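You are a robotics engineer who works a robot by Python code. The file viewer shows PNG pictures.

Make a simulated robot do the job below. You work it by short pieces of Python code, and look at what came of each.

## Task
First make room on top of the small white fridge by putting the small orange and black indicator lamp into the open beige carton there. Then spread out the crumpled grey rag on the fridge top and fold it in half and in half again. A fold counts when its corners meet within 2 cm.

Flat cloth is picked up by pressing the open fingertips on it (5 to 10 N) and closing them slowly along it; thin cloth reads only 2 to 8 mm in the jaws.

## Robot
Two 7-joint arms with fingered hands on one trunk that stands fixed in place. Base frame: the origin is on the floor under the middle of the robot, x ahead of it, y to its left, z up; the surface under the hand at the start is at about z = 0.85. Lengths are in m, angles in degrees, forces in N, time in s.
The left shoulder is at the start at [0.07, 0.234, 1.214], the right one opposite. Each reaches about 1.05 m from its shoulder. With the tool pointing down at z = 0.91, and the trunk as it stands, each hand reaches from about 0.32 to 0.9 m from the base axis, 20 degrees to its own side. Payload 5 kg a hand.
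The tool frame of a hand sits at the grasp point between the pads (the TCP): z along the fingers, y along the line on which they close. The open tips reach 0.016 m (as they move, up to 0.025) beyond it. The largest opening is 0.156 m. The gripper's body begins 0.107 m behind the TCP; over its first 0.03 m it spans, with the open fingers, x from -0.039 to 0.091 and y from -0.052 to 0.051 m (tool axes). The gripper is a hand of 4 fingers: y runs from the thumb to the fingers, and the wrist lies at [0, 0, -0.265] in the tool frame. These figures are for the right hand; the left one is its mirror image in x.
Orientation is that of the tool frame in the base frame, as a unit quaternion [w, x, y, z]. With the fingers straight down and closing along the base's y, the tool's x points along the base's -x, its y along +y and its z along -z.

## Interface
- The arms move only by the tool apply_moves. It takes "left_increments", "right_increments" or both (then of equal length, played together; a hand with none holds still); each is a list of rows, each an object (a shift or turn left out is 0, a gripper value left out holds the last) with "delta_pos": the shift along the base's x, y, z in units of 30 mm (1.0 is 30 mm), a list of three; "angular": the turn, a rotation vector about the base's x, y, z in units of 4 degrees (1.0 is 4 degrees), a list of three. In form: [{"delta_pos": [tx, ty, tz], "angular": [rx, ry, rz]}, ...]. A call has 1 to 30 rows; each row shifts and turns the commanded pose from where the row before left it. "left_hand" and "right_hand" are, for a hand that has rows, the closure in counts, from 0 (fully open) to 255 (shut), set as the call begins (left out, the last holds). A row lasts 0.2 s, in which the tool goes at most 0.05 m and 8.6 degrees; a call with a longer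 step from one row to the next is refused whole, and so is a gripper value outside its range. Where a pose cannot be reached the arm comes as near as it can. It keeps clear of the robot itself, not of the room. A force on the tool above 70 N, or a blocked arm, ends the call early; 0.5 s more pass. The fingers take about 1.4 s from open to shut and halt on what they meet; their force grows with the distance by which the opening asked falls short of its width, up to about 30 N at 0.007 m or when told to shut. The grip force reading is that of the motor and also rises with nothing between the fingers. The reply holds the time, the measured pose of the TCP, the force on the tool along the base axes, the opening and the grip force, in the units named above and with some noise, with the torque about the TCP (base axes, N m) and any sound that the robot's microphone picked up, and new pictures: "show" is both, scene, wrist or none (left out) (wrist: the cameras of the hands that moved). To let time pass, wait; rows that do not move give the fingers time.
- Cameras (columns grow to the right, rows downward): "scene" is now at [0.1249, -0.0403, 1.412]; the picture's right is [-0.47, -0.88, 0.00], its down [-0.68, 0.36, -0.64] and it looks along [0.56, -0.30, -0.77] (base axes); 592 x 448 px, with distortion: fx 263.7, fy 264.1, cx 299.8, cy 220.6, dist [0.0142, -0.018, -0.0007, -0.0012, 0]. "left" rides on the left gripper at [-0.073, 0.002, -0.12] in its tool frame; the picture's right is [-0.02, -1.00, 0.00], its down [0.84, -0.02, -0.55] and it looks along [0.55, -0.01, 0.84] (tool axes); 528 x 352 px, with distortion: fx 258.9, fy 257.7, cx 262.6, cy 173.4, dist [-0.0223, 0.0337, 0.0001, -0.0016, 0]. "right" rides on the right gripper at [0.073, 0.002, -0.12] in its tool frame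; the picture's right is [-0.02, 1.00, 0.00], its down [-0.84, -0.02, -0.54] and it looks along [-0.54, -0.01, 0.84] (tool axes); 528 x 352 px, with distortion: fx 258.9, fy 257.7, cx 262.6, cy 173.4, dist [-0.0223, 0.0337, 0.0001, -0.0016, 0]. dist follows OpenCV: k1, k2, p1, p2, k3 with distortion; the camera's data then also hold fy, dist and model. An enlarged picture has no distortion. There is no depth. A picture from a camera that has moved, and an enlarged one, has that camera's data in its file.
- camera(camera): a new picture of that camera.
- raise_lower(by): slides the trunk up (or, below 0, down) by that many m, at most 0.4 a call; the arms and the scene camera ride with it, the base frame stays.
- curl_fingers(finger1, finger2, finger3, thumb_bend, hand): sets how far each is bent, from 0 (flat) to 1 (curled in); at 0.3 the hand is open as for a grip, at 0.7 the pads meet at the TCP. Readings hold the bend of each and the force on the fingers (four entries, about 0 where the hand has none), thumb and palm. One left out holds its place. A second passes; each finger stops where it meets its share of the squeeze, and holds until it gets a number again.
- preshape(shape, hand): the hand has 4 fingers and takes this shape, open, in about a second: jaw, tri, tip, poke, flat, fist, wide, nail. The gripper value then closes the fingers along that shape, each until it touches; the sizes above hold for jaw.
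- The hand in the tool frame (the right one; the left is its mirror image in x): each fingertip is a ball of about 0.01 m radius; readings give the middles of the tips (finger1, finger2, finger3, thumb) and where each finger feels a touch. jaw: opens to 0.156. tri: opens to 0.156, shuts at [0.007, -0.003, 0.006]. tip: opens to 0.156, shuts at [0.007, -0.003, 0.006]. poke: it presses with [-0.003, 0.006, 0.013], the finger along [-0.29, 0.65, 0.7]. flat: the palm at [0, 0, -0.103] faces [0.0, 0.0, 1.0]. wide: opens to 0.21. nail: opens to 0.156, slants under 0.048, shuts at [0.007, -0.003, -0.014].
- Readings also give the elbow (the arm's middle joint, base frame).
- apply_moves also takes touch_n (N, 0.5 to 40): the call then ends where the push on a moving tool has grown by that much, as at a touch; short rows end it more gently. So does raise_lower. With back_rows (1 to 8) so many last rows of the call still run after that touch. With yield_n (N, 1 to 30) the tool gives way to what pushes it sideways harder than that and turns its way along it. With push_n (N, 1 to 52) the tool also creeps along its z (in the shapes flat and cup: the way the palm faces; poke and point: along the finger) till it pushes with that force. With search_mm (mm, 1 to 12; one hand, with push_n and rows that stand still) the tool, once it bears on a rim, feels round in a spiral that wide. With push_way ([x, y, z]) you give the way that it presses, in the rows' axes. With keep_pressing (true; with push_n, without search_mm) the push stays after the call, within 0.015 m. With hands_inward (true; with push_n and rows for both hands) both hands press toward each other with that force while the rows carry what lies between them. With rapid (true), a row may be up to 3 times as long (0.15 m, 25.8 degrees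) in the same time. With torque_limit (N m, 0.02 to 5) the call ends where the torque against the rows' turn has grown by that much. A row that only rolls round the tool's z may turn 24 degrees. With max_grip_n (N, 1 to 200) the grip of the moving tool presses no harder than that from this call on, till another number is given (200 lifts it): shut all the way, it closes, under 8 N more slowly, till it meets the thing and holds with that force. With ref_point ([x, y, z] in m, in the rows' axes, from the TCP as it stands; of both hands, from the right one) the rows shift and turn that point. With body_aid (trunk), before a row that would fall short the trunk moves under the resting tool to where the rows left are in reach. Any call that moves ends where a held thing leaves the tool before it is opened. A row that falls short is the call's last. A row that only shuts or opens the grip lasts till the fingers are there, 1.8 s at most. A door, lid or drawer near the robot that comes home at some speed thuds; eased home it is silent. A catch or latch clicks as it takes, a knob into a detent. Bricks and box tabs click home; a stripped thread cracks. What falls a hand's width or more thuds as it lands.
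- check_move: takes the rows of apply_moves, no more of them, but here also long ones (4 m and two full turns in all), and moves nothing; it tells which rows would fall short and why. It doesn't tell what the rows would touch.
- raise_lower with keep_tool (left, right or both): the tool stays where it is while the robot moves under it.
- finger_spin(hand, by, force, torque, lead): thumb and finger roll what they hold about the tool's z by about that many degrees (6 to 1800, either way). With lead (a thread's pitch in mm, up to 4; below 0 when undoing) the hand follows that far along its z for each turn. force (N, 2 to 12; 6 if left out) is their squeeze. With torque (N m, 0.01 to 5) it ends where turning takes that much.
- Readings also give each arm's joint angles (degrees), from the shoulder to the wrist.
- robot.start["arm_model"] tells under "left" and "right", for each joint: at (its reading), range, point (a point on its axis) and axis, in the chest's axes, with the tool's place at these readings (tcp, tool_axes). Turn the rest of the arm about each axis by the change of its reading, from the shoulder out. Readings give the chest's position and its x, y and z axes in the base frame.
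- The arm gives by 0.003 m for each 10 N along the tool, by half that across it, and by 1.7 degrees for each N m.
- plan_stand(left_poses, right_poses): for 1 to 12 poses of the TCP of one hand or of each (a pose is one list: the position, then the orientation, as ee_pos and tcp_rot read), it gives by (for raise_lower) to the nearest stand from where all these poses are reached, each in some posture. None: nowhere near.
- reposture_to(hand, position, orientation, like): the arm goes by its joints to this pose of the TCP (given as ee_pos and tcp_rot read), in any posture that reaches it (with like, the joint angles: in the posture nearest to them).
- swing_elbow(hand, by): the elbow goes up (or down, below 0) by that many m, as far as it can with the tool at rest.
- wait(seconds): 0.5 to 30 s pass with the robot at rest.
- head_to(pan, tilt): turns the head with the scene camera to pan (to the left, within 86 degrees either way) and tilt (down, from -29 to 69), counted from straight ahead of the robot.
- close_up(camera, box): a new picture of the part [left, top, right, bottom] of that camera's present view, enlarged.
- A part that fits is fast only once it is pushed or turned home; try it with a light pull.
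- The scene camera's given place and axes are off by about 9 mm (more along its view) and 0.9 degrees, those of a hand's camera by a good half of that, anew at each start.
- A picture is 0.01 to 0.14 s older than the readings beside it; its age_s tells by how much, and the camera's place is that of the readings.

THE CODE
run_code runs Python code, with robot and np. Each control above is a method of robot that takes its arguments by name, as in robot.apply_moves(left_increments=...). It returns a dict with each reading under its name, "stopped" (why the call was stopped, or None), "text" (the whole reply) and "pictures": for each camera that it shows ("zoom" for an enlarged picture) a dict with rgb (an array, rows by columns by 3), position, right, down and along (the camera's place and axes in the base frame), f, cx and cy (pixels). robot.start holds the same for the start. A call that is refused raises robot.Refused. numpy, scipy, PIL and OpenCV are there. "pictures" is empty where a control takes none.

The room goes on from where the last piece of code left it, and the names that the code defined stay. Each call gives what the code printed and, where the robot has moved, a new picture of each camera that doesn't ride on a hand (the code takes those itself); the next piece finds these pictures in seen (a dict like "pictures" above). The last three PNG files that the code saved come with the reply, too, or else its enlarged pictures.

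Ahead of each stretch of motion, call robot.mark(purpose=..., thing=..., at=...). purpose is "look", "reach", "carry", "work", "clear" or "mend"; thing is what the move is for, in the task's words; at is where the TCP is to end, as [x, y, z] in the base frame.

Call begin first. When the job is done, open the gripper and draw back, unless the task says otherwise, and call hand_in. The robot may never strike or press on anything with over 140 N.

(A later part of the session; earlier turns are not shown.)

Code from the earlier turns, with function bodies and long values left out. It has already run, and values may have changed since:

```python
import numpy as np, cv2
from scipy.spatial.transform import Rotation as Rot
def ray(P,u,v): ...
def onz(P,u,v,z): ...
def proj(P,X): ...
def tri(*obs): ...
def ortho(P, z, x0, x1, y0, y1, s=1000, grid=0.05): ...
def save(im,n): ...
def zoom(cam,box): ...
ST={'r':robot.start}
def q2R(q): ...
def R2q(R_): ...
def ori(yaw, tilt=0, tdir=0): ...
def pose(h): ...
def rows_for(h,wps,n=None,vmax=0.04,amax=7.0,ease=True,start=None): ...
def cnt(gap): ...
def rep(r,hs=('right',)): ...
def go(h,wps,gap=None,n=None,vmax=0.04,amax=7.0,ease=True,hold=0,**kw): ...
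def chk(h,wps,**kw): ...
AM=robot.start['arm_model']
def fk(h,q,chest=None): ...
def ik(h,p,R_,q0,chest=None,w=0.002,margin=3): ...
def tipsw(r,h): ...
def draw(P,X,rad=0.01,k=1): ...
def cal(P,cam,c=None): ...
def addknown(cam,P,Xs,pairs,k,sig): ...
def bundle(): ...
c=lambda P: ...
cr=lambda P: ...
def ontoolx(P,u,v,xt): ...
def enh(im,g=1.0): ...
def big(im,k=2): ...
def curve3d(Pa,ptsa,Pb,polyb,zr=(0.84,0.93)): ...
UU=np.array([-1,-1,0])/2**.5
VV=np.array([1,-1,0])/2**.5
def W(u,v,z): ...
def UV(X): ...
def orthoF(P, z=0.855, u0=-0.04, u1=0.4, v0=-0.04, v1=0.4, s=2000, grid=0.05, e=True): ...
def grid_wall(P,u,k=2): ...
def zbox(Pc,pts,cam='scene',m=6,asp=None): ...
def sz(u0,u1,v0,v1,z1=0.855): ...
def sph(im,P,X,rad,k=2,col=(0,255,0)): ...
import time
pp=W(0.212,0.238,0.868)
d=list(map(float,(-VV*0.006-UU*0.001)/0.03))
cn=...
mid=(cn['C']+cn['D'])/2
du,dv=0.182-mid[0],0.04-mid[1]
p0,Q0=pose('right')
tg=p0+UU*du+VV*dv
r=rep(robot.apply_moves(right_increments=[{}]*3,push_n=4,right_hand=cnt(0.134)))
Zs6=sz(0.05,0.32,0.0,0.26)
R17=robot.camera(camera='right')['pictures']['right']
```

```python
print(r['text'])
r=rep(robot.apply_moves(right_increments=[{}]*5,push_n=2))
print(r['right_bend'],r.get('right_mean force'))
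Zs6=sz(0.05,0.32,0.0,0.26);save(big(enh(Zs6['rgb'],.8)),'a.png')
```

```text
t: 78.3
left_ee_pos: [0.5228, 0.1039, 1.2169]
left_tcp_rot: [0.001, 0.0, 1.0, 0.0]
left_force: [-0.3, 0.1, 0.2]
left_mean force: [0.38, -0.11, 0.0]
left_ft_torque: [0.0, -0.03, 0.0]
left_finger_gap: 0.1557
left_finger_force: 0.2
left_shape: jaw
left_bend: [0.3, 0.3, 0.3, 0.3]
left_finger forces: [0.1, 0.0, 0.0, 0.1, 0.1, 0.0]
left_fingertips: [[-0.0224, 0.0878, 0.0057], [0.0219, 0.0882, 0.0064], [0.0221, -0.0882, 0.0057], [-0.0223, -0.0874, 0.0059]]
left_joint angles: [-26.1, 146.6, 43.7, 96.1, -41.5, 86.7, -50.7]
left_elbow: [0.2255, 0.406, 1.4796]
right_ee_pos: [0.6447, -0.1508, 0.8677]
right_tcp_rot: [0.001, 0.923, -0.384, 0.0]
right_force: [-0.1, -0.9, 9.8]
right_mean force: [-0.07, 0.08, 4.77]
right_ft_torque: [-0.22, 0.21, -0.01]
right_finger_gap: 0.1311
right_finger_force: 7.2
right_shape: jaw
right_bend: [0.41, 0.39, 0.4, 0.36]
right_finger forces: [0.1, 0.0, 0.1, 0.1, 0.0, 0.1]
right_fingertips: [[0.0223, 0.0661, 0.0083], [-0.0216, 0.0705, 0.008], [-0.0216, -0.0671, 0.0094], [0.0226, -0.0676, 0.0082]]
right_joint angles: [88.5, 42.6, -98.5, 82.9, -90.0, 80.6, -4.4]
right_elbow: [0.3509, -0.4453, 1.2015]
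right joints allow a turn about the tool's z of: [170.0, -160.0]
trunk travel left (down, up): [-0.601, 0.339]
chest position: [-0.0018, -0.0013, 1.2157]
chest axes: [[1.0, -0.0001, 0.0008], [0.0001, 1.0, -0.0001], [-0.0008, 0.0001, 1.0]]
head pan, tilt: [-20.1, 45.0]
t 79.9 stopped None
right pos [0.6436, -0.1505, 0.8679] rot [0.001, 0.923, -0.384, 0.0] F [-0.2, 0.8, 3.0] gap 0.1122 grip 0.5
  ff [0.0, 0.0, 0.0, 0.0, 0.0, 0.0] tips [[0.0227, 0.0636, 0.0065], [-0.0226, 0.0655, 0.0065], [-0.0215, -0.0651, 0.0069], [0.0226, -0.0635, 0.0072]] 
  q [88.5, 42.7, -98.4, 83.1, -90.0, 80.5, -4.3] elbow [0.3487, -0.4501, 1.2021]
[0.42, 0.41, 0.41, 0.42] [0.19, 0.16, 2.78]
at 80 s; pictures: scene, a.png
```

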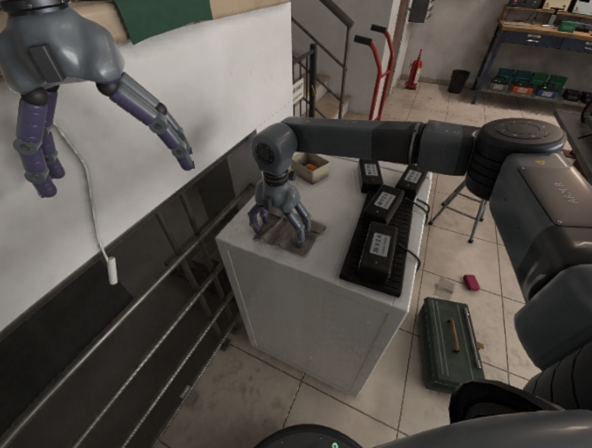

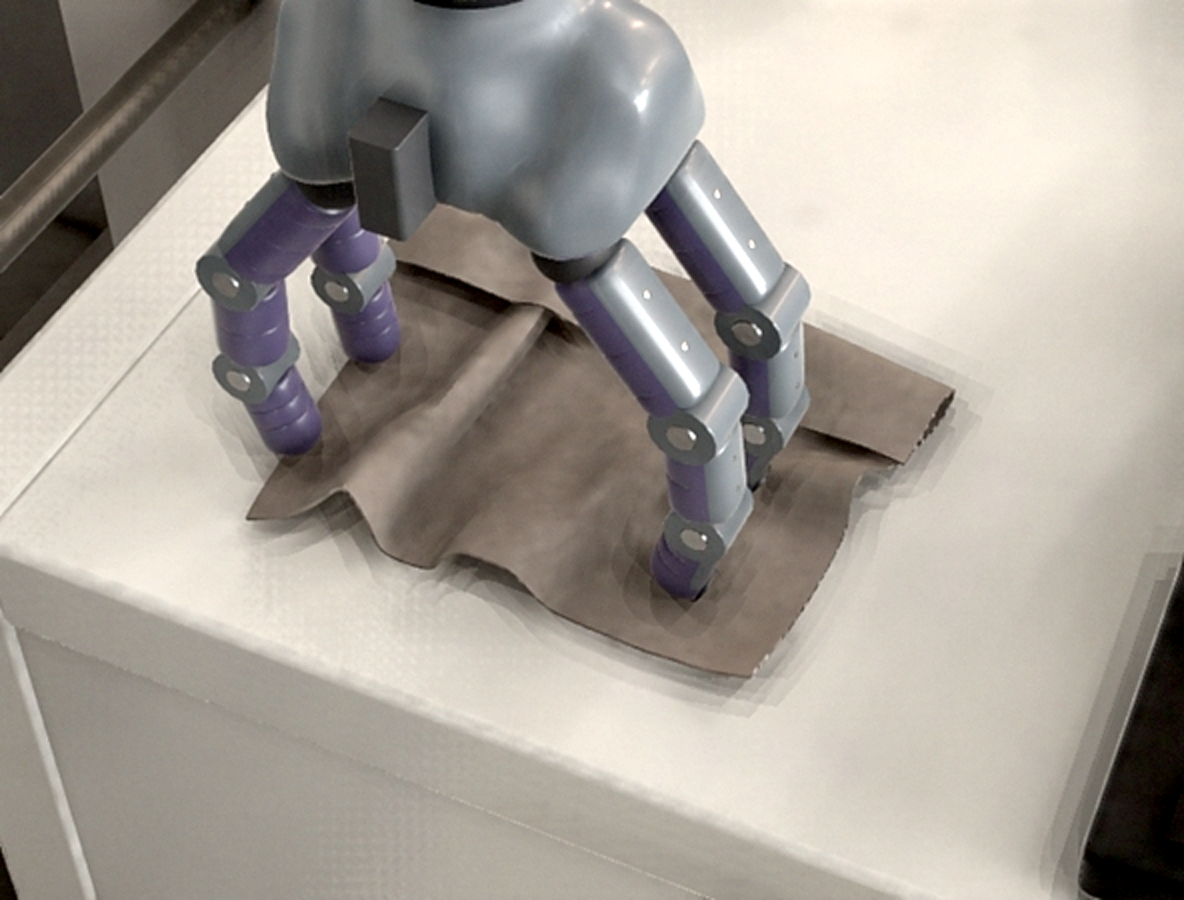

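```python
r=rep(robot.apply_moves(right_increments=[{}]*5,push_n=2.5,right_hand=cnt(0.142)))
print(r['right_bend'],r.get('right_mean force'))
Zs6=sz(0.05,0.32,0.0,0.26);save(big(enh(Zs6['rgb'],.8)),'a.png')
```

```text
t 82.2 stopped None
right pos [0.6437, -0.1511, 0.8659] rot [0.002, 0.923, -0.384, -0.001] F [0.0, -0.3, 2.2] gap 0.1417 grip 0.1
  ff [0.0, 0.0, 0.0, 0.1, 0.0, 0.0] tips [[0.0217, 0.0813, 0.006], [-0.0221, 0.0805, 0.0057], [-0.0215, -0.0816, 0.0059], [0.0218, -0.0813, 0.0062]] 
  q [88.3, 42.5, -98.5, 82.9, -90.0, 80.5, -4.4] elbow [0.3495, -0.4496, 1.2034]
[0.33, 0.34, 0.34, 0.34] [-0.34, 0.03, 1.4]
at 82 s; pictures: scene, a.png
```

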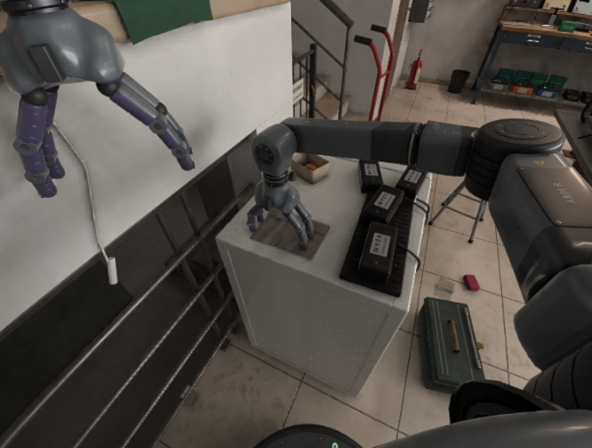

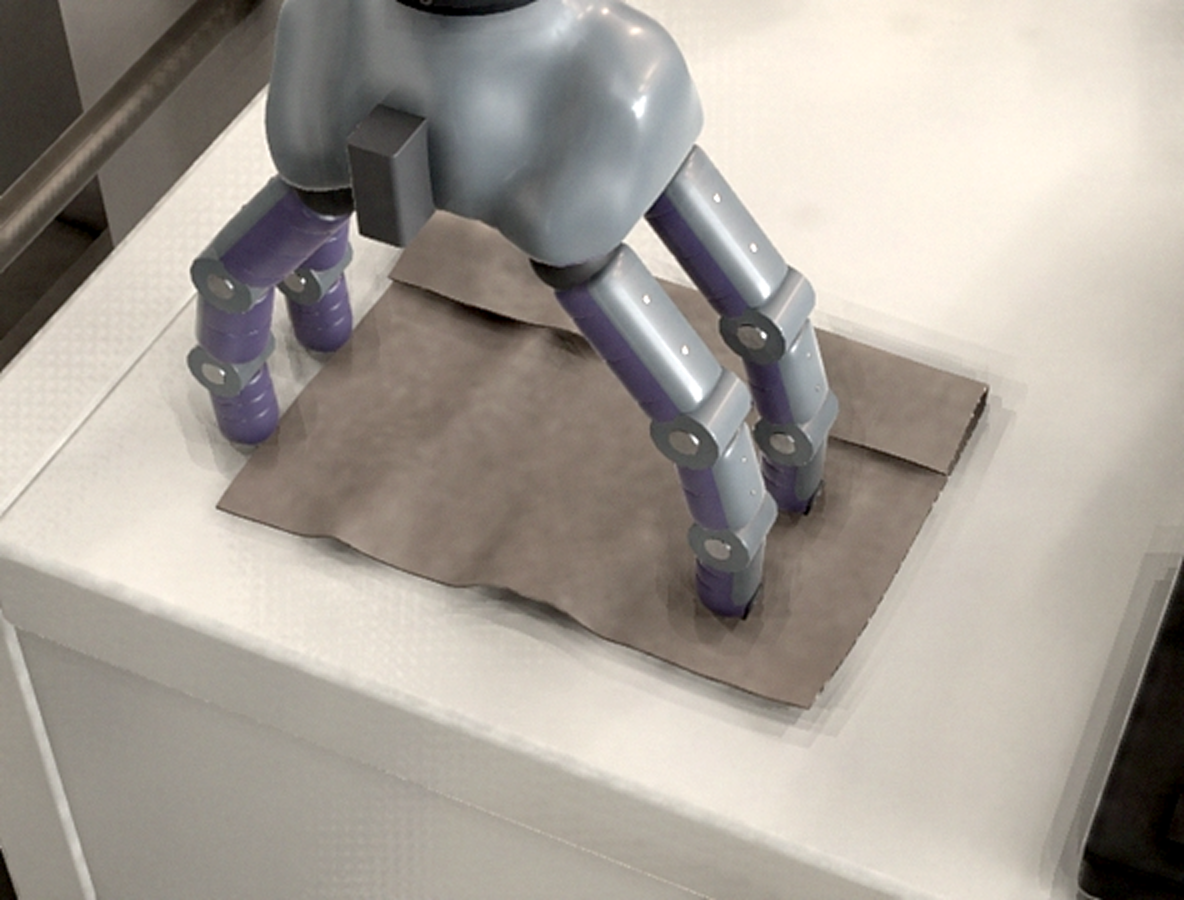

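```python
cn={n:UV(onz(c(Zs6),u/2,v/2,z)) for n,(u,v,z) in dict(C=(217,508,.854),D=(809,708,.854),Af=(987,388,.858),A=(947,474,.858),B=(389,277,.858),hem1=(560,330,.858),hem2=(832,437,.858),f2=(690,288,.858)).items()}
for n in cn: print(n,cn[n])
uc=(cn['A'][0]+cn['B'][0])/2;vh=(cn['hem1'][1]+cn['hem2'][1])/2;print(uc,vh)
g0=0.028
pp=W(uc,vh+0.010-(g0/2+0.01),0.868)
p0,Q0=pose('right')
robot.mark(purpose='reach',thing='grey rag',at=list(map(float,pp)))
r=go('right',[(p0+[0,0,0.018],Q0)],vmax=0.02,ease=False)
r=go('right',[((p0+pp)/2+[0,0,0.04],ori(90)),(pp+[0,0,0.028],ori(45))],gap=g0,vmax=0.03,amax=8)
R18=robot.camera(camera='right')['pictures']['right'];r18=r
T2=tipsw(r,'right');T2[:,2]=0.857;print(UV(T2))
save(draw(cr({**R18,'rgb':enh(R18['rgb'],.8)}),T2,rad=0.004,k=2),'a.png')
Zs6=sz(0.05,0.32,0.0,0.26);save(draw(c({**Zs6,'rgb':enh(Zs6['rgb'],.8)}),T2,rad=0.004,k=2),'b.png')
```

```text
C [0.0942 0.0373 0.854 ]
D [0.2847 0.0427 0.854 ]
Af [0.2877 0.1769 0.858 ]
A [0.2893 0.1378 0.858 ]
B [0.093  0.1435 0.858 ]
hem1 [0.155  0.1446 0.858 ]
hem2 [0.2519 0.1375 0.858 ]
f2 [0.1845 0.1795 0.858 ]
0.19114737317838199 0.14105138737070738
t 82.9 stopped None
right pos [0.6428, -0.1523, 0.8823] rot [-0.001, 0.924, -0.383, 0.001] F [-0.3, 0.3, -1.1] gap 0.1417 grip 0.0
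  ff [0.0, 0.1, 0.0, 0.1, 0.1, 0.0] tips [[0.0215, 0.0809, 0.0077], [-0.0221, 0.0805, 0.0057], [-0.0215, -0.0816, 0.0059], [0.0218, -0.0813, 0.0062]] 
  q [89.3, 43.3, -97.8, 83.9, -89.6, 81.7, -4.3] elbow [0.3482, -0.4509, 1.2083]
t 86.0 stopped None
right pos [0.6526, -0.1914, 0.8974] rot [0.001, -0.379, 0.925, 0.0] F [-0.5, 0.2, 0.6] gap 0.029 grip 0.1
  ff [0.0, 0.0, 0.0, 0.1, 0.0, 0.0] tips [[0.0215, 0.0223, 0.0061], [-0.0217, 0.0228, 0.0063], [-0.0225, -0.023, 0.0056], [0.0213, -0.0255, 0.0062]] 
  q [89.6, 46.9, -96.6, 83.2, -89.6, 83.0, 81.7] elbow [0.3344, -0.4676, 1.2114]
[[0.2108 0.105  0.857 ]
 [0.1676 0.1048 0.857 ]
 [0.1672 0.1506 0.857 ]
 [0.211  0.1528 0.857 ]]
at 86 s; pictures: scene, a.png, b.png
```

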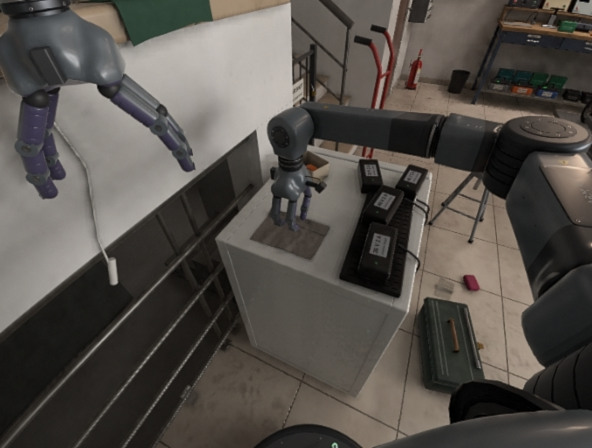

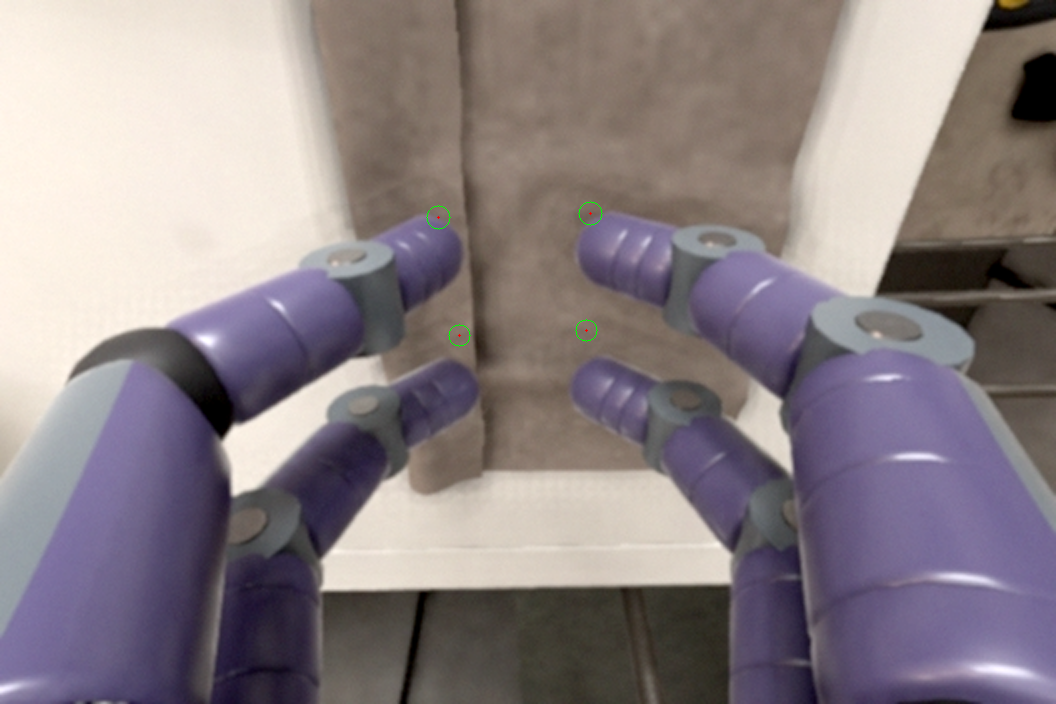

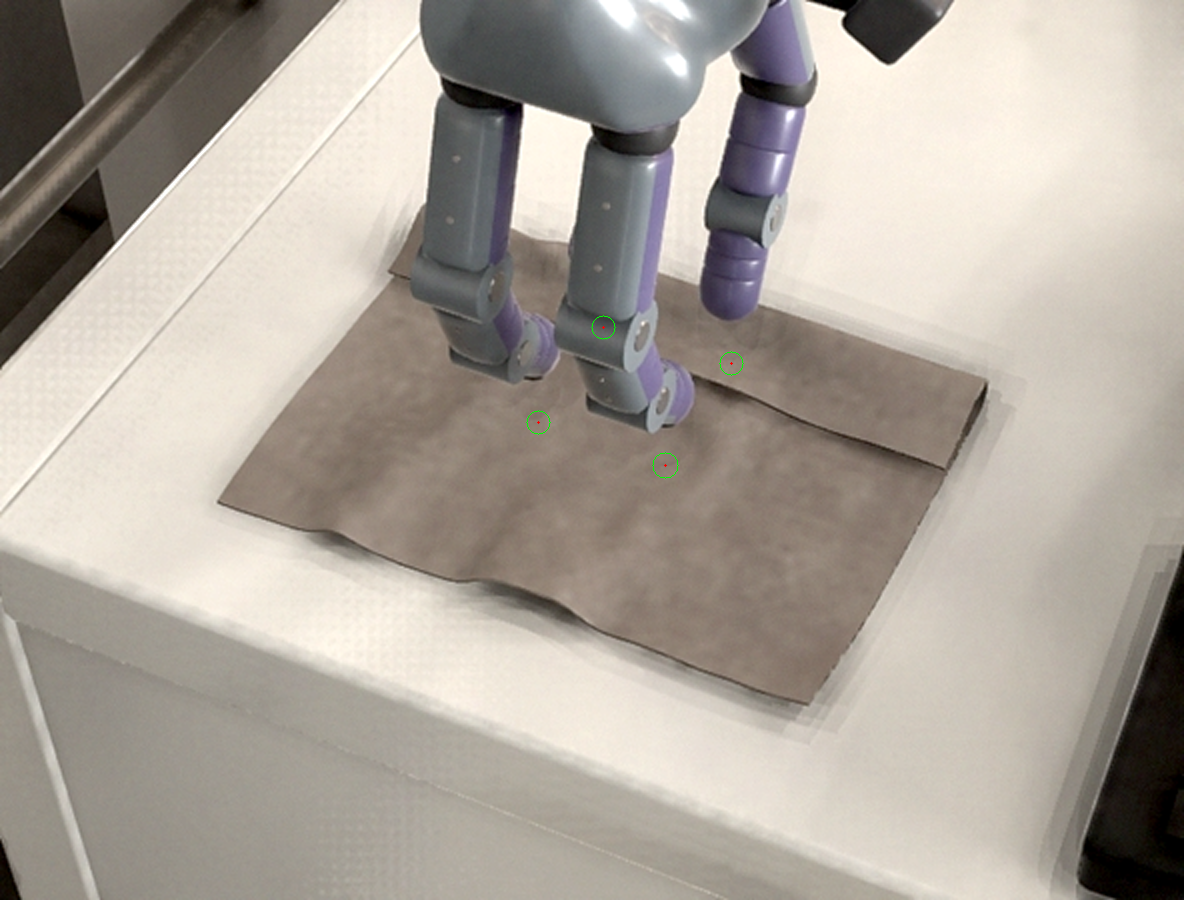

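```python
robot.mark(purpose='work',thing='grey rag',at=list(map(float,pp+VV*0.04)))
r=go('right',[(W(0.191,0.129,0.864),ori(45))],vmax=0.008,touch_n=2)
d=list(map(float,(VV*0.010)/0.03))
r=rep(robot.apply_moves(right_increments=[{'delta_pos':d}]*4+[{}]*3,push_n=3,right_hand=cnt(0.112)))
print(r['right_bend'],r.get('right_mean force'))
Zs6=sz(0.05,0.32,0.0,0.26);save(big(enh(Zs6['rgb'],.8)),'a.png')
R19=robot.camera(camera='right')['pictures']['right'];save(big(enh(R19['rgb'],.8)),'b.png')
```

```text
t 88.0 stopped stopped in row 6 (right hand): the force on the tool changed by as much as was asked; the commanded pose now lies on the row's line, as far along as the tool got
right pos [0.6514, -0.1923, 0.8699] rot [-0.001, -0.383, 0.924, 0.001] F [-0.7, 0.0, 0.9] gap 0.0289 grip 0.0
  ff [0.0, 0.0, 0.0, 0.1, 0.0, 0.0] tips [[0.0215, 0.0223, 0.0061], [-0.0217, 0.0228, 0.0063], [-0.0225, -0.023, 0.0056], [0.0213, -0.0255, 0.0062]] 
  q [87.4, 46.5, -97.1, 82.3, -90.5, 80.9, 80.8] elbow [0.3358, -0.4646, 1.2011]
t 89.9 stopped None
right pos [0.6818, -0.2216, 0.8662] rot [-0.001, -0.383, 0.924, 0.002] F [-0.1, 0.7, 3.0] gap 0.071 grip 3.3
  ff [0.1, 0.0, 0.0, 0.1, 0.0, 0.1] tips [[0.0213, 0.0431, 0.0053], [-0.0223, 0.0438, 0.0061], [-0.022, -0.0432, 0.0059], [0.0218, -0.0474, 0.0061]] 
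  q [86.9, 45.7, -96.5, 75.8, -89.8, 81.0, 75.1] elbow [0.3382, -0.4621, 1.1982]
[0.53, 0.53, 0.53, 0.5] [0.14, 0.08, 3.64]
at 90 s; pictures: scene, a.png, b.png
```

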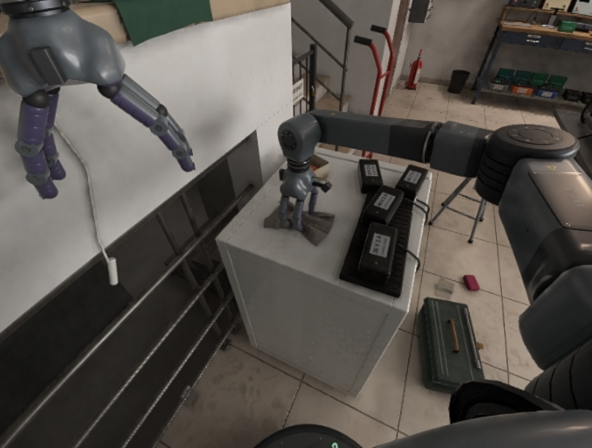

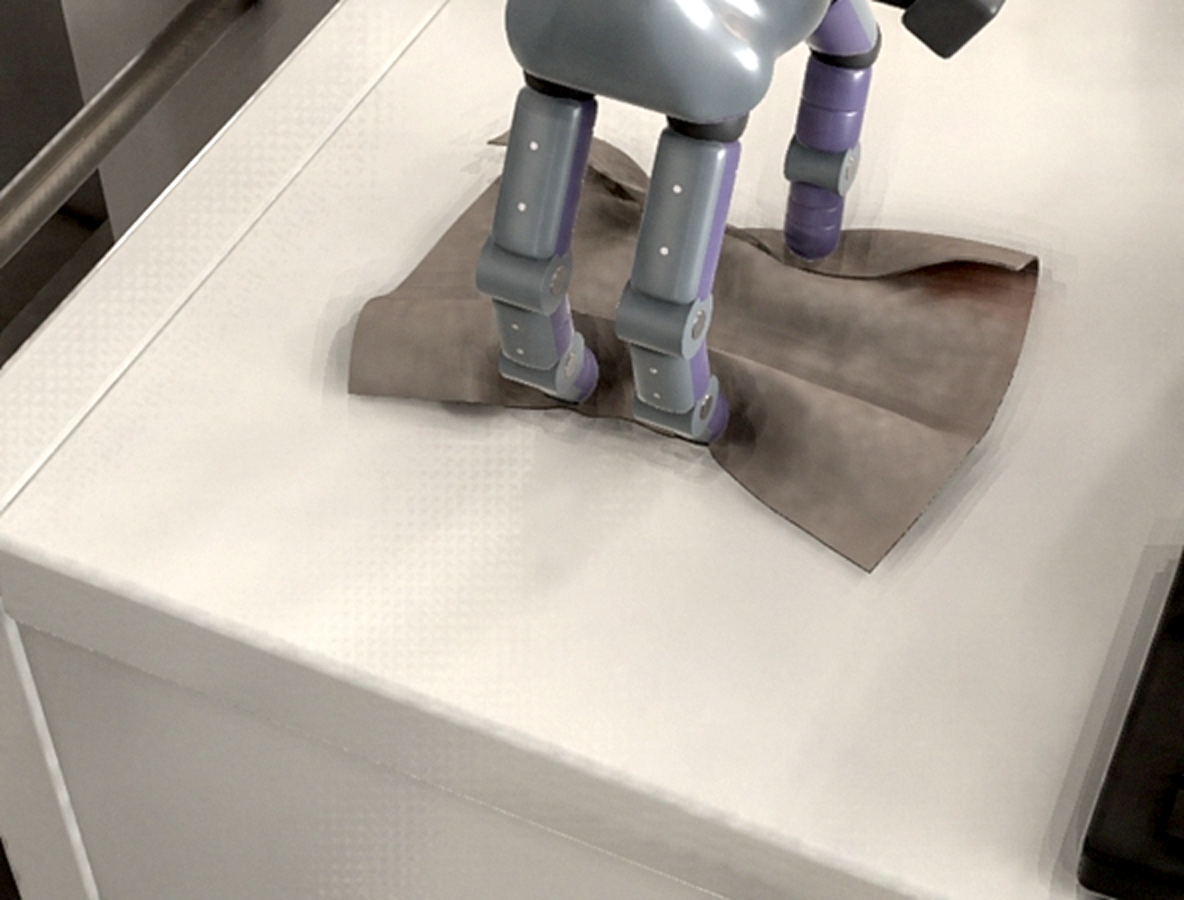

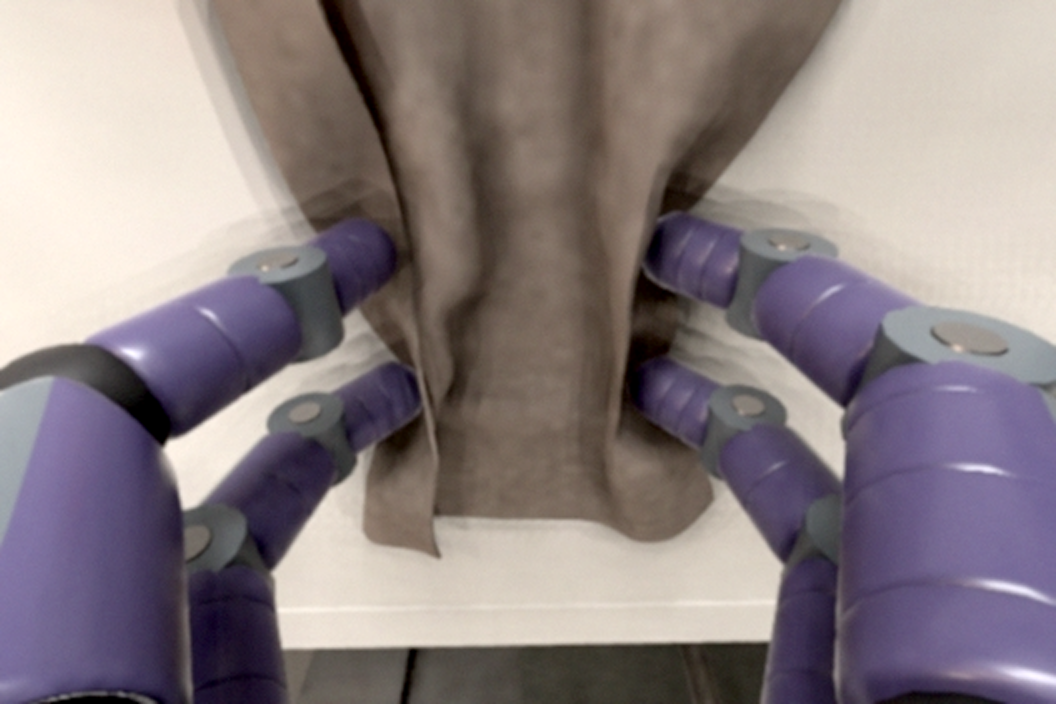

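```python
print(r['right_ft_torque'],'about u:',np.array(r['right_ft_torque'])@UU)
robot.mark(purpose='mend',thing='grey rag',at=list(map(float,pose('right')[0]-VV*0.035)))
d=list(map(float,(-VV*0.007)/0.03))
rows=[{'delta_pos':d,'angular':list(map(float,UU*0.35/4))} for i in range(2)]+[{'delta_pos':d}]*3+[{}]*3
r=rep(robot.apply_moves(right_increments=rows,push_n=3,right_hand=0))
print(r['right_bend'],r.get('right_mean force'),np.array(r['right_ft_torque'])@UU)
Zs6=sz(0.05,0.32,0.0,0.26);save(big(enh(Zs6['rgb'],.8)),'a.png')
R19=robot.camera(camera='right')['pictures']['right'];save(big(enh(R19['rgb'],.8)),'b.png')
```

```text
[0.07, -0.02, 0.0] about u: -0.035355339059327376
t 92.4 stopped None
right pos [0.6548, -0.1965, 0.8665] rot [0.001, -0.383, 0.924, -0.002] F [0.0, 0.2, 3.6] gap 0.1551 grip 0.0
  ff [0.1, 0.0, 0.0, 0.1, 0.1, 0.0] tips [[0.0216, 0.0887, 0.0058], [-0.0222, 0.0881, 0.0057], [-0.0217, -0.0866, 0.0055], [0.0219, -0.0866, 0.0073]] 
  q [86.9, 46.5, -96.7, 81.7, -91.0, 80.8, 80.3] elbow [0.3367, -0.4666, 1.1971]
[0.3, 0.3, 0.3, 0.3] [-0.17, -0.19, 2.56] -0.2545584412271571
at 92 s; pictures: scene, a.png, b.png
```

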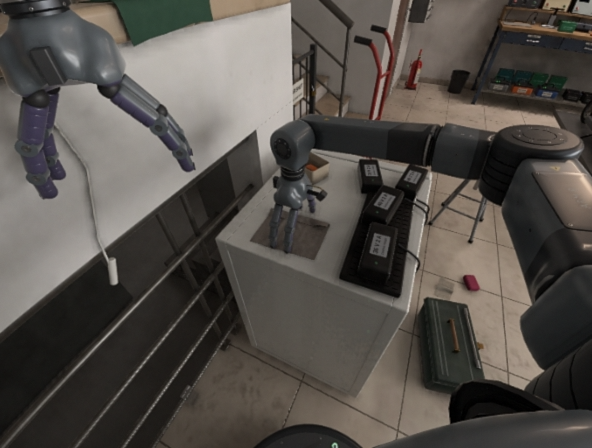

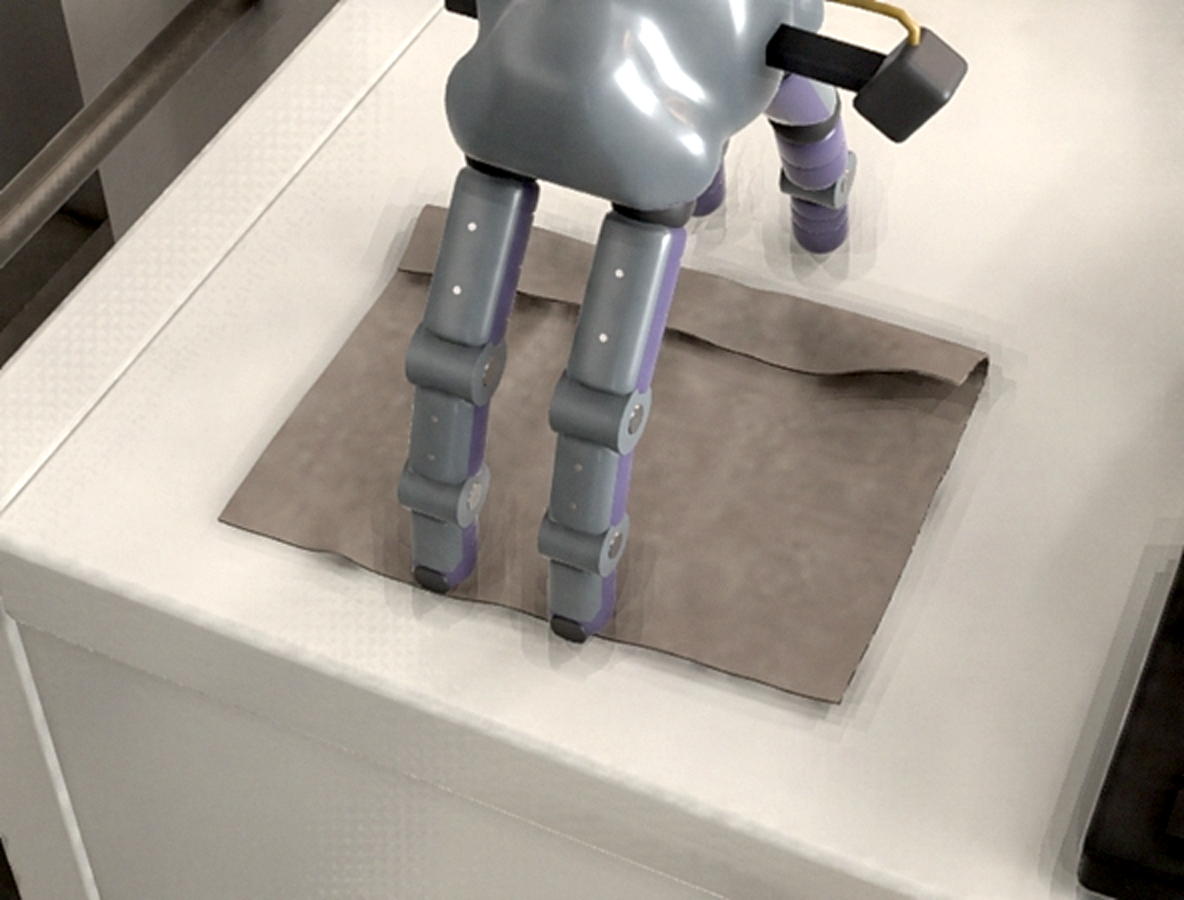

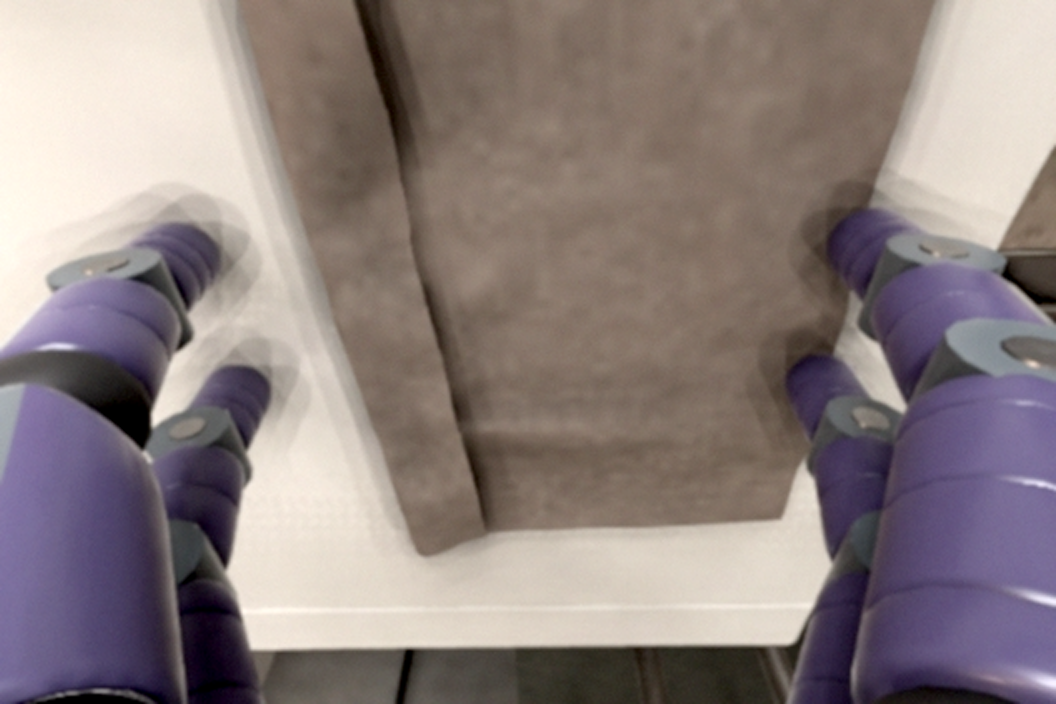

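```python
r20=ST['r']
save(orthoF(c(Zs6),0.856,0.04,0.32,0.0,0.24,s=3000,grid=0.02),'a.png')
def fkfast(h,q,chest):
    m=AM[h];Rr=np.eye(3);t=np.zeros(3);pts=[];Rs=[]
    for i in range(7):
        a=AXN[h][i];pt=PTS[h][i];th=np.radians(q[i]-m['at'][i])
        pts.append(Rr@pt+t+chest);Rs.append((Rr,t))
        K=KK[h][i];Ri=np.eye(3)+np.sin(th)*K+(1-np.cos(th))*K@K
        t=Rr@(pt-Ri@pt)+t;Rr=Rr@Ri
    return Rr@np.array(m['tcp'])+t+chest,Rr@np.array(m['tool_axes']).T,np.array(pts),Rs
AXN={h:[np.array(a)/np.linalg.norm(a) for a in AM[h]['axis']] for h in AM};PTS={h:np.array(AM[h]['point']) for h in AM}
KK={h:[np.array([[0,-a[2],a[1]],[a[2],0,-a[0]],[-a[1],a[0],0]]) for a in AXN[h]] for h in AM}
def spheres(h,q,chest,half=0.088):
    x,M,p,Rs=fkfast(h,q,chest)
    ua=Rs[2][0]@AXN[h][2];ua=ua*np.sign(ua@(p[3]-p[1]));e0=p[1]+ua*(ua@(p[3]-p[1]))
    S=[(p[1]+(e0-p[1])*s,0.07) for s in (.4,.65,.85)]+[(p[3],0.073),(e0,0.05)]
    S+=[(p[4]+(p[5]-p[4])*s,0.058) for s in (-.1,.2,.5,.8)]+[(p[5],0.06)]
    sx=-1 if h=='left' else 1
    S+=[(x+M@np.array(a),rr) for a,rr in [((0,0,-.19),.045),((0,0,-.14),.062),((sx*.075,0,-.125),.025)]]
    S+=[(x+M@np.array([a*.022,b*yy,zz]),.015) for a in(1,-1) for b in(1,-1) for yy,zz in ((half,.006),(min(half+.035,.085),-.05))]
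    return np.array([s[0] for s in S]),np.array([s[1] for s in S]),x,M
def sdbox(X,lo,hi):
    d=np.maximum(np.array(lo)-X,X-np.array(hi));return np.linalg.norm(np.maximum(d,0),axis=1)+np.minimum(d.max(1),0)
def clear_room(X,rad):
    Y=UV(X)
    d=np.stack([Y[:,0]+0.06,sdbox(Y,[-1,-3,1.325],[-0.035,1,1.385]),sdbox(Y,[-1,-0.27,0.9],[-0.035,-0.14,1.33]),sdbox(Y,[0,0,0],[0.54,0.6,0.85]),sdbox(Y,[0.36,0,0],[0.54,0.6,0.93])],1)
    return d.min(1)-rad
def clear_self(X,rad,chest):
    Y=X-chest
    d=np.stack([sdbox(Y,[-.14,-.15,-1.2],[.14,.15,.12]),np.linalg.norm(Y-[.04,0,.25],axis=1)-.15],1)
    return (d.min(1)-rad)[3:]
CH=np.array(r20['chest position']);qL0=np.array(r20['left_joint angles'])
X,rad,_,_=spheres('left',qL0,CH);print('now',clear_room(X,rad).min(),clear_self(X,rad,CH).min())
OL=ori(135,20,-45);PL=W(0.19,0.06,0.93)
for q0 in ([40,-10,-20,90,-150,80,90],[50,-5,-40,90,-130,80,90],[60,0,-55,90,-120,80,90]):
    q,e,a,pts=ik('left',PL,OL,q0);X,rad,_,_=spheres('left',q,CH);print(q.round(0),round(e,4),round(a,1),'elbow',UV(pts[3]),clear_room(X,rad).round(3)[:10],clear_self(X,rad,CH).min())
    for P_,O_ in [(W(0.125,0.13,0.868),ori(45)),(W(0.125,0.2,0.98),ori(45,25,-45)),(W(0.125,0.06,0.88),ori(45,25,-45))]:
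        q2,e,a,pts=ik('left',P_,O_,q-[0,0,0,0,0,0,90]);X,rad,_,_=spheres('left',q2,CH,0.03);print('    ',q2.round(0),round(e,4),round(a,1),'elbow',UV(pts[3]),clear_room(X,rad)[:13].min().round(3))
```

```text
now 0.011821609050370996 0.22596485383357862
[  39.   -1.  -34.   93. -155.  105.   88.] 0.0 0.0 elbow [ 0.1472 -0.3956  0.9614] [0.229 0.192 0.161 0.134 0.159 0.102 0.119 0.137 0.164 0.19 ] 0.1077810457637189
     [  60.  -15.  -31.   43. -160.  102.  -13.] 0.0 0.0 elbow [ 0.1607 -0.2924  1.0764] 0.085
     [  58.  -12.  -28.   60. -156.   91.  -10.] 0.0 0.0 elbow [ 0.1477 -0.3075  1.0603] 0.085
     [  34.    5.  -31.   92. -153.   94.   -8.] 0.0 0.0 elbow [ 0.1345 -0.4396  0.9414] 0.082
[  50.    8.  -47.   91. -139.   98.   99.] 0.0 0.0 elbow [ 0.0804 -0.4047  1.0075] [0.2   0.144 0.099 0.067 0.086 0.049 0.079 0.112 0.154 0.19 ] 0.16662735082037278
     [  66.  -11.  -46.   40. -143.   98.   -8.] 0.0 0.0 elbow [ 0.1364 -0.2947  1.0995] 0.072
     [  65.   -5.  -42.   58. -140.   86.   -4.] 0.0 0.0 elbow [ 0.1076 -0.3172  1.0902] 0.05
     [  44.   15.  -45.   90. -138.   87.    2.] 0.0 0.0 elbow [ 0.0669 -0.4524  0.9876] 0.041
[  59.   14.  -58.   90. -128.   91.  105.] 0.0 0.0 elbow [ 0.0419 -0.4086  1.0528] [0.183 0.117 0.063 0.029 0.043 0.02  0.056 0.098 0.149 0.19 ] 0.20267441645657336
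     [  70.   -9.  -57.   38. -130.   95.   -6.] 0.0 0.0 elbow [ 0.1234 -0.2951  1.1188] 0.058
     [  70.   -1.  -53.   56. -128.   82.   -0.] 0.0 0.0 elbow [ 0.0847 -0.3228  1.1183] 0.029
     [  54.   21.  -56.   89. -129.   80.    8.] 0.0 0.0 elbow [ 0.0279 -0.4565  1.0324] 0.011
at 92 s; pictures: a.png
```

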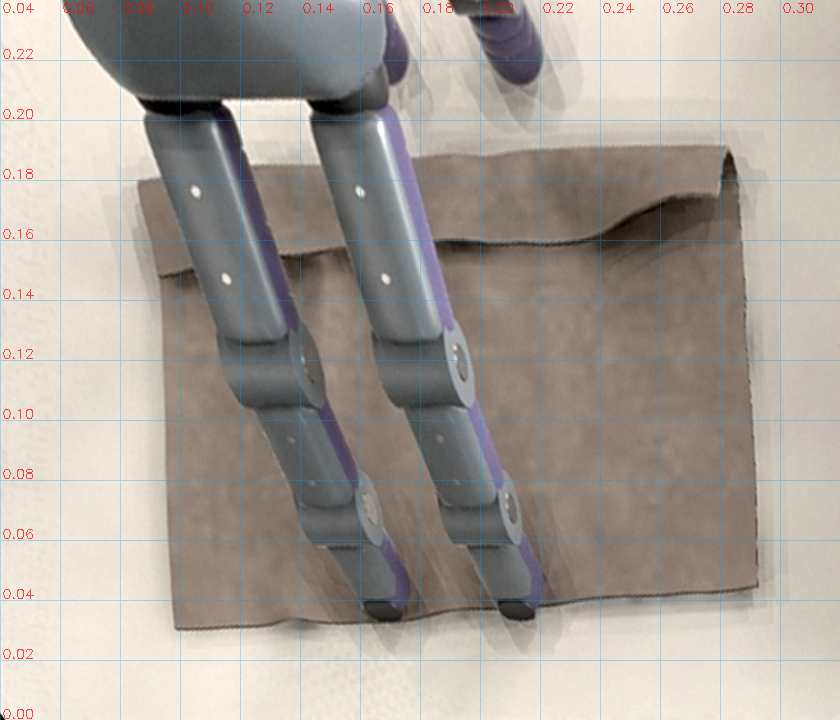

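```python
from scipy.optimize import minimize
def fkb(h,Qs,chest):
    m=AM[h];n=len(Qs);Rr=np.tile(np.eye(3),(n,1,1));t=np.zeros((n,3));pts=[];ax2=None
    for i in range(7):
        pt=PTS[h][i];th=np.radians(Qs[:,i]-m['at'][i])[:,None,None];K=KK[h][i]
        pts.append(Rr@pt+t+chest)
        if i==2: ax2=Rr@AXN[h][2]
        Ri=np.eye(3)+np.sin(th)*K+(1-np.cos(th))*(K@K)
        t=np.einsum('nij,nj->ni',Rr,pt-Ri@pt)+t;Rr=Rr@Ri
    return Rr@np.array(m['tcp'])+t+chest,Rr@np.array(m['tool_axes']).T,np.stack(pts,1),ax2
HP=np.array([(0,0,-.19),(0,0,-.14),(-.075,0,-.125)]+[(a*.022,b*yy,zz) for a in(1,-1) for b in(1,-1) for yy,zz in ((.088,.006),(.08,-.05))])
RAD=np.r_[[.07]*3,.073,.05,[.058]*4,.06,.045,.062,.025,[.015]*8]
def sphb(Qs,chest,h='left'):
    x,M,p,ua=fkb(h,Qs,chest);e0=p[:,1]+ua*np.sum(ua*(p[:,3]-p[:,1]),1,keepdims=True)
    S=[p[:,1]+(e0-p[:,1])*s for s in (.4,.65,.85)]+[p[:,3],e0]+[p[:,4]+(p[:,5]-p[:,4])*s for s in (-.1,.2,.5,.8)]+[p[:,5]]
    S=np.concatenate([np.stack(S,1),x[:,None]+np.einsum('nij,kj->nki',M,HP)],1)
    return S,x,M
def evalpath(Ws,N=25,chest=None):
    chest=CH if chest is None else chest
    out=[]
    for a,b in zip(Ws[:-1],Ws[1:]):
        Qs=a+np.linspace(0,1,N)[:,None]*(b-a);S,x,M=sphb(Qs,chest);F=S.reshape(-1,3);rr=np.tile(RAD,N)
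        cr_=clear_room(F,rr).reshape(N,-1)
        Y=F-chest;cs=(np.minimum(sdbox(Y,[-.14,-.15,-1.2],[.14,.15,.12]),np.linalg.norm(Y-[.04,0,.25],axis=1)-.15)-rr).reshape(N,-1)[:,3:]
        sh=chest+[0.07,0.234,0];cs2=np.linalg.norm(S[:,9:]-sh,axis=2)-0.11-RAD[9:]
        up=S[:,:3];cs3=np.linalg.norm(S[:,10:,None]-up[:,None],axis=3).min(2)-0.07-RAD[10:]
        d=x[-1]-x[0];tt=np.clip((x-x[0])@d/(d@d+1e-9),0,1);dev=np.linalg.norm(x-x[0]-tt[:,None]*d,axis=1)
        out.append((cr_,np.concatenate([cs,cs2,cs3],1),dev,min(x[0,2],x[-1,2])-x[:,2],x,M))
    return out
qF,e,a,pts=ik('left',PL,OL,[46,4,-42,92,-145,100,95]);print(qF.round(1),UV(pts[3]))
rgL=np.array(AM['left']['range'])
def cost(z,k):
    Ws=[qL0]+list(z.reshape(k,7))+[qF];J=0
    for j,(cr_,cs,dev,sink,x,M) in enumerate(evalpath(Ws,21)):
        tg=np.full(cr_.shape,0.05)
        if j==0: tg=np.minimum(tg,cr_[0]+np.linspace(0,.3,21)[:,None])
        J+=4000*(np.maximum(tg-cr_,0).max(1)**2).sum()+4000*(np.maximum(0.05-cs,0).max(1)**2).sum()
        J+=3000*(np.maximum(dev-0.16,0)**2).sum()+3000*(np.maximum(sink-0.03,0)**2).sum()
        J+=2*np.linalg.norm(np.diff(x,axis=0),axis=1).sum()
    J+=sum(np.abs(b-a).max()*0.01+np.linalg.norm(b-a)*0.005 for a,b in zip(Ws[:-1],Ws[1:]))
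    return J
rng=np.random.default_rng(0);res=[];t0=time.time()
while time.time()-t0<40:
    k=1+len(res)%2
    z0=np.concatenate([qL0+(qF-qL0)*(i+1)/(k+1)+rng.normal(0,25,7)+[-10,0,0,25,0,0,0] for i in range(k)])
    bd=[(lo+5,hi-5) for lo,hi in rgL]*k
    s=minimize(cost,np.clip(z0,*np.array(bd).T)/50,args=(k,),method='L-BFGS-B',bounds=np.array(bd)/50,options=dict(maxiter=60)) if False else minimize(lambda y:cost(y*50,k),np.clip(z0,*np.array(bd).T)/50,method='L-BFGS-B',bounds=np.array(bd)/50,options=dict(maxiter=60,eps=1e-4))
    res.append((s.fun,k,s.x*50))
for f_,k,z in sorted(res,key=lambda a:a[0])[:8]:
    Ws=[qL0]+list(z.reshape(k,7))+[qF];o=evalpath(Ws,41)
    print(round(f_,2),k,z.round(0),[(round(a[0][3:].min(),3),round(a[1].min(),3),round(a[2].max(),2),round(a[3].max(),3)) for a in o])
print(len(res))
```

```text
[  45.3    5.1  -41.8   91.8 -144.8  100.8   95.1] [ 0.1041 -0.4017  0.9876]
43.32 2 [ 16.  81. 136. 139. -96. 110. -12.   5.  26.  -5. 139. -67.  23.  77.] [(np.float64(0.03), np.float64(0.04), np.float64(0.17), np.float64(0.0)), (np.float64(0.023), np.float64(0.073), np.float64(0.15), np.float64(0.0)), (np.float64(0.047), np.float64(0.119), np.float64(0.09), np.float64(0.0))]
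60.29 2 [  39.  142.   21.  139.   57.    4.  -32.  -26.    9.   15.  139. -116.   78.  -13.] [(np.float64(0.045), np.float64(0.048), np.float64(0.11), np.float64(0.0)), (np.float64(0.002), np.float64(0.048), np.float64(0.07), np.float64(0.0)), (np.float64(0.044), np.float64(0.047), np.float64(0.03), np.float64(0.0))]
61.24 2 [ 15.  62. 135. 139. -66. 110.  14.  39.  -1.  15. 139. -75. 109.  11.] [(np.float64(0.018), np.float64(0.044), np.float64(0.16), np.float64(0.0)), (np.float64(0.023), np.float64(0.044), np.float64(0.17), np.float64(0.003)), (np.float64(0.052), np.float64(0.068), np.float64(0.11), np.float64(0.0))]
73.24 2 [ 14. 135.  30. 139. -36.  85. -26. -23.   8.  15. 139. -95.  66.  54.] [(np.float64(0.023), np.float64(0.041), np.float64(0.02), np.float64(0.0)), (np.float64(-0.007), np.float64(0.041), np.float64(0.02), np.float64(0.0)), (np.float64(0.038), np.float64(0.045), np.float64(0.06), np.float64(0.0))]
435.18 1 [ 59. -12.  39. 139. -93. 110. -19.] [(np.float64(-0.043), np.float64(0.114), np.float64(0.17), np.float64(0.0)), (np.float64(0.033), np.float64(0.114), np.float64(0.17), np.float64(0.0))]
474.13 2 [-25.  63.  17. 139. -58.  89. -76.  10.  50. -21. 139. -33.  36.  40.] [(np.float64(-0.069), np.float64(0.051), np.float64(0.12), np.float64(0.011)), (np.float64(0.051), np.float64(0.051), np.float64(0.02), np.float64(0.0)), (np.float64(0.04), np.float64(0.124), np.float64(0.06), np.float64(0.0))]
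491.34 2 [-29.  74.  19. 139. -42.  45. -29.  14.  20.  -7. 139. -78.  77.  57.] [(np.float64(-0.067), np.float64(0.135), np.float64(0.09), np.float64(0.043)), (np.float64(0.038), np.float64(0.076), np.float64(0.02), np.float64(0.0)), (np.float64(0.047), np.float64(0.076), np.float64(0.04), np.float64(0.0))]
507.81 1 [ -19.   56.    8.  139.  -85.   80. -141.] [(np.float64(-0.07), np.float64(0.089), np.float64(0.16), np.float64(0.009)), (np.float64(0.015), np.float64(0.089), np.float64(0.08), np.float64(0.034))]
12
at 92 s; pictures: none, as the robot has not moved
```

```python
def tiltu(O,deg,axis=None): return Rot.from_rotvec((UU if axis is None else axis)*np.radians(deg))*O
p0,Q0=pose('right')
pp=W(0.254,0.096,0.867);O1=tiltu(ori(49),0.5)
robot.mark(purpose='reach',thing='grey rag',at=list(map(float,pp)))
r=go('right',[(p0+[0,0,0.024],Q0)],vmax=0.02,ease=False)
r=go('right',[(pp+[0,0,0.030],O1),(pp+[0,0,0.020],O1)],gap=0.058,vmax=0.02)
R20=robot.camera(camera='right')['pictures']['right'];r20=r
T2=tipsw(r,'right');T2[:,2]=0.854;print(UV(T2))
save(draw(cr({**R20,'rgb':enh(R20['rgb'],.8)}),T2,rad=0.004,k=2),'a.png')
Zs6=sz(0.05,0.32,0.0,0.26);save(draw(c({**Zs6,'rgb':enh(Zs6['rgb'],.8)}),T2,rad=0.004,k=2),'b.png')
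```

```text
t 93.2 stopped None
right pos [0.6544, -0.1979, 0.8896] rot [0.001, -0.383, 0.924, -0.006] F [-1.2, -0.3, 0.3] gap 0.1556 grip 0.2
  ff [0.1, 0.1, 0.1, 0.0, 0.1, 0.1] tips [[0.0226, 0.0874, 0.0072], [-0.0228, 0.0867, 0.0068], [-0.0217, -0.0866, 0.0055], [0.0219, -0.0866, 0.0073]] 
  q [88.5, 47.0, -95.9, 82.6, -90.7, 83.0, 80.7] elbow [0.332, -0.4674, 1.2074]
t 94.8 stopped None
right pos [0.5865, -0.2146, 0.8869] rot [0.0, -0.416, 0.909, -0.002] F [0.8, -0.3, -0.3] gap 0.0706 grip 1.8
  ff [0.0, 0.0, 0.0, 0.0, 0.1, 0.0] tips [[0.022, 0.0422, 0.0069], [-0.0217, 0.0399, 0.0064], [-0.0217, -0.0411, 0.0059], [0.0226, -0.0491, 0.0059]] 
  q [88.0, 57.1, -95.8, 97.0, -92.2, 82.7, 80.9] elbow [0.2875, -0.5097, 1.2058]
[[0.2777 0.0566 0.854 ]
 [0.2339 0.0557 0.854 ]
 [0.228  0.1365 0.854 ]
 [0.2716 0.1477 0.854 ]]
at 95 s; pictures: scene, a.png, b.png
```

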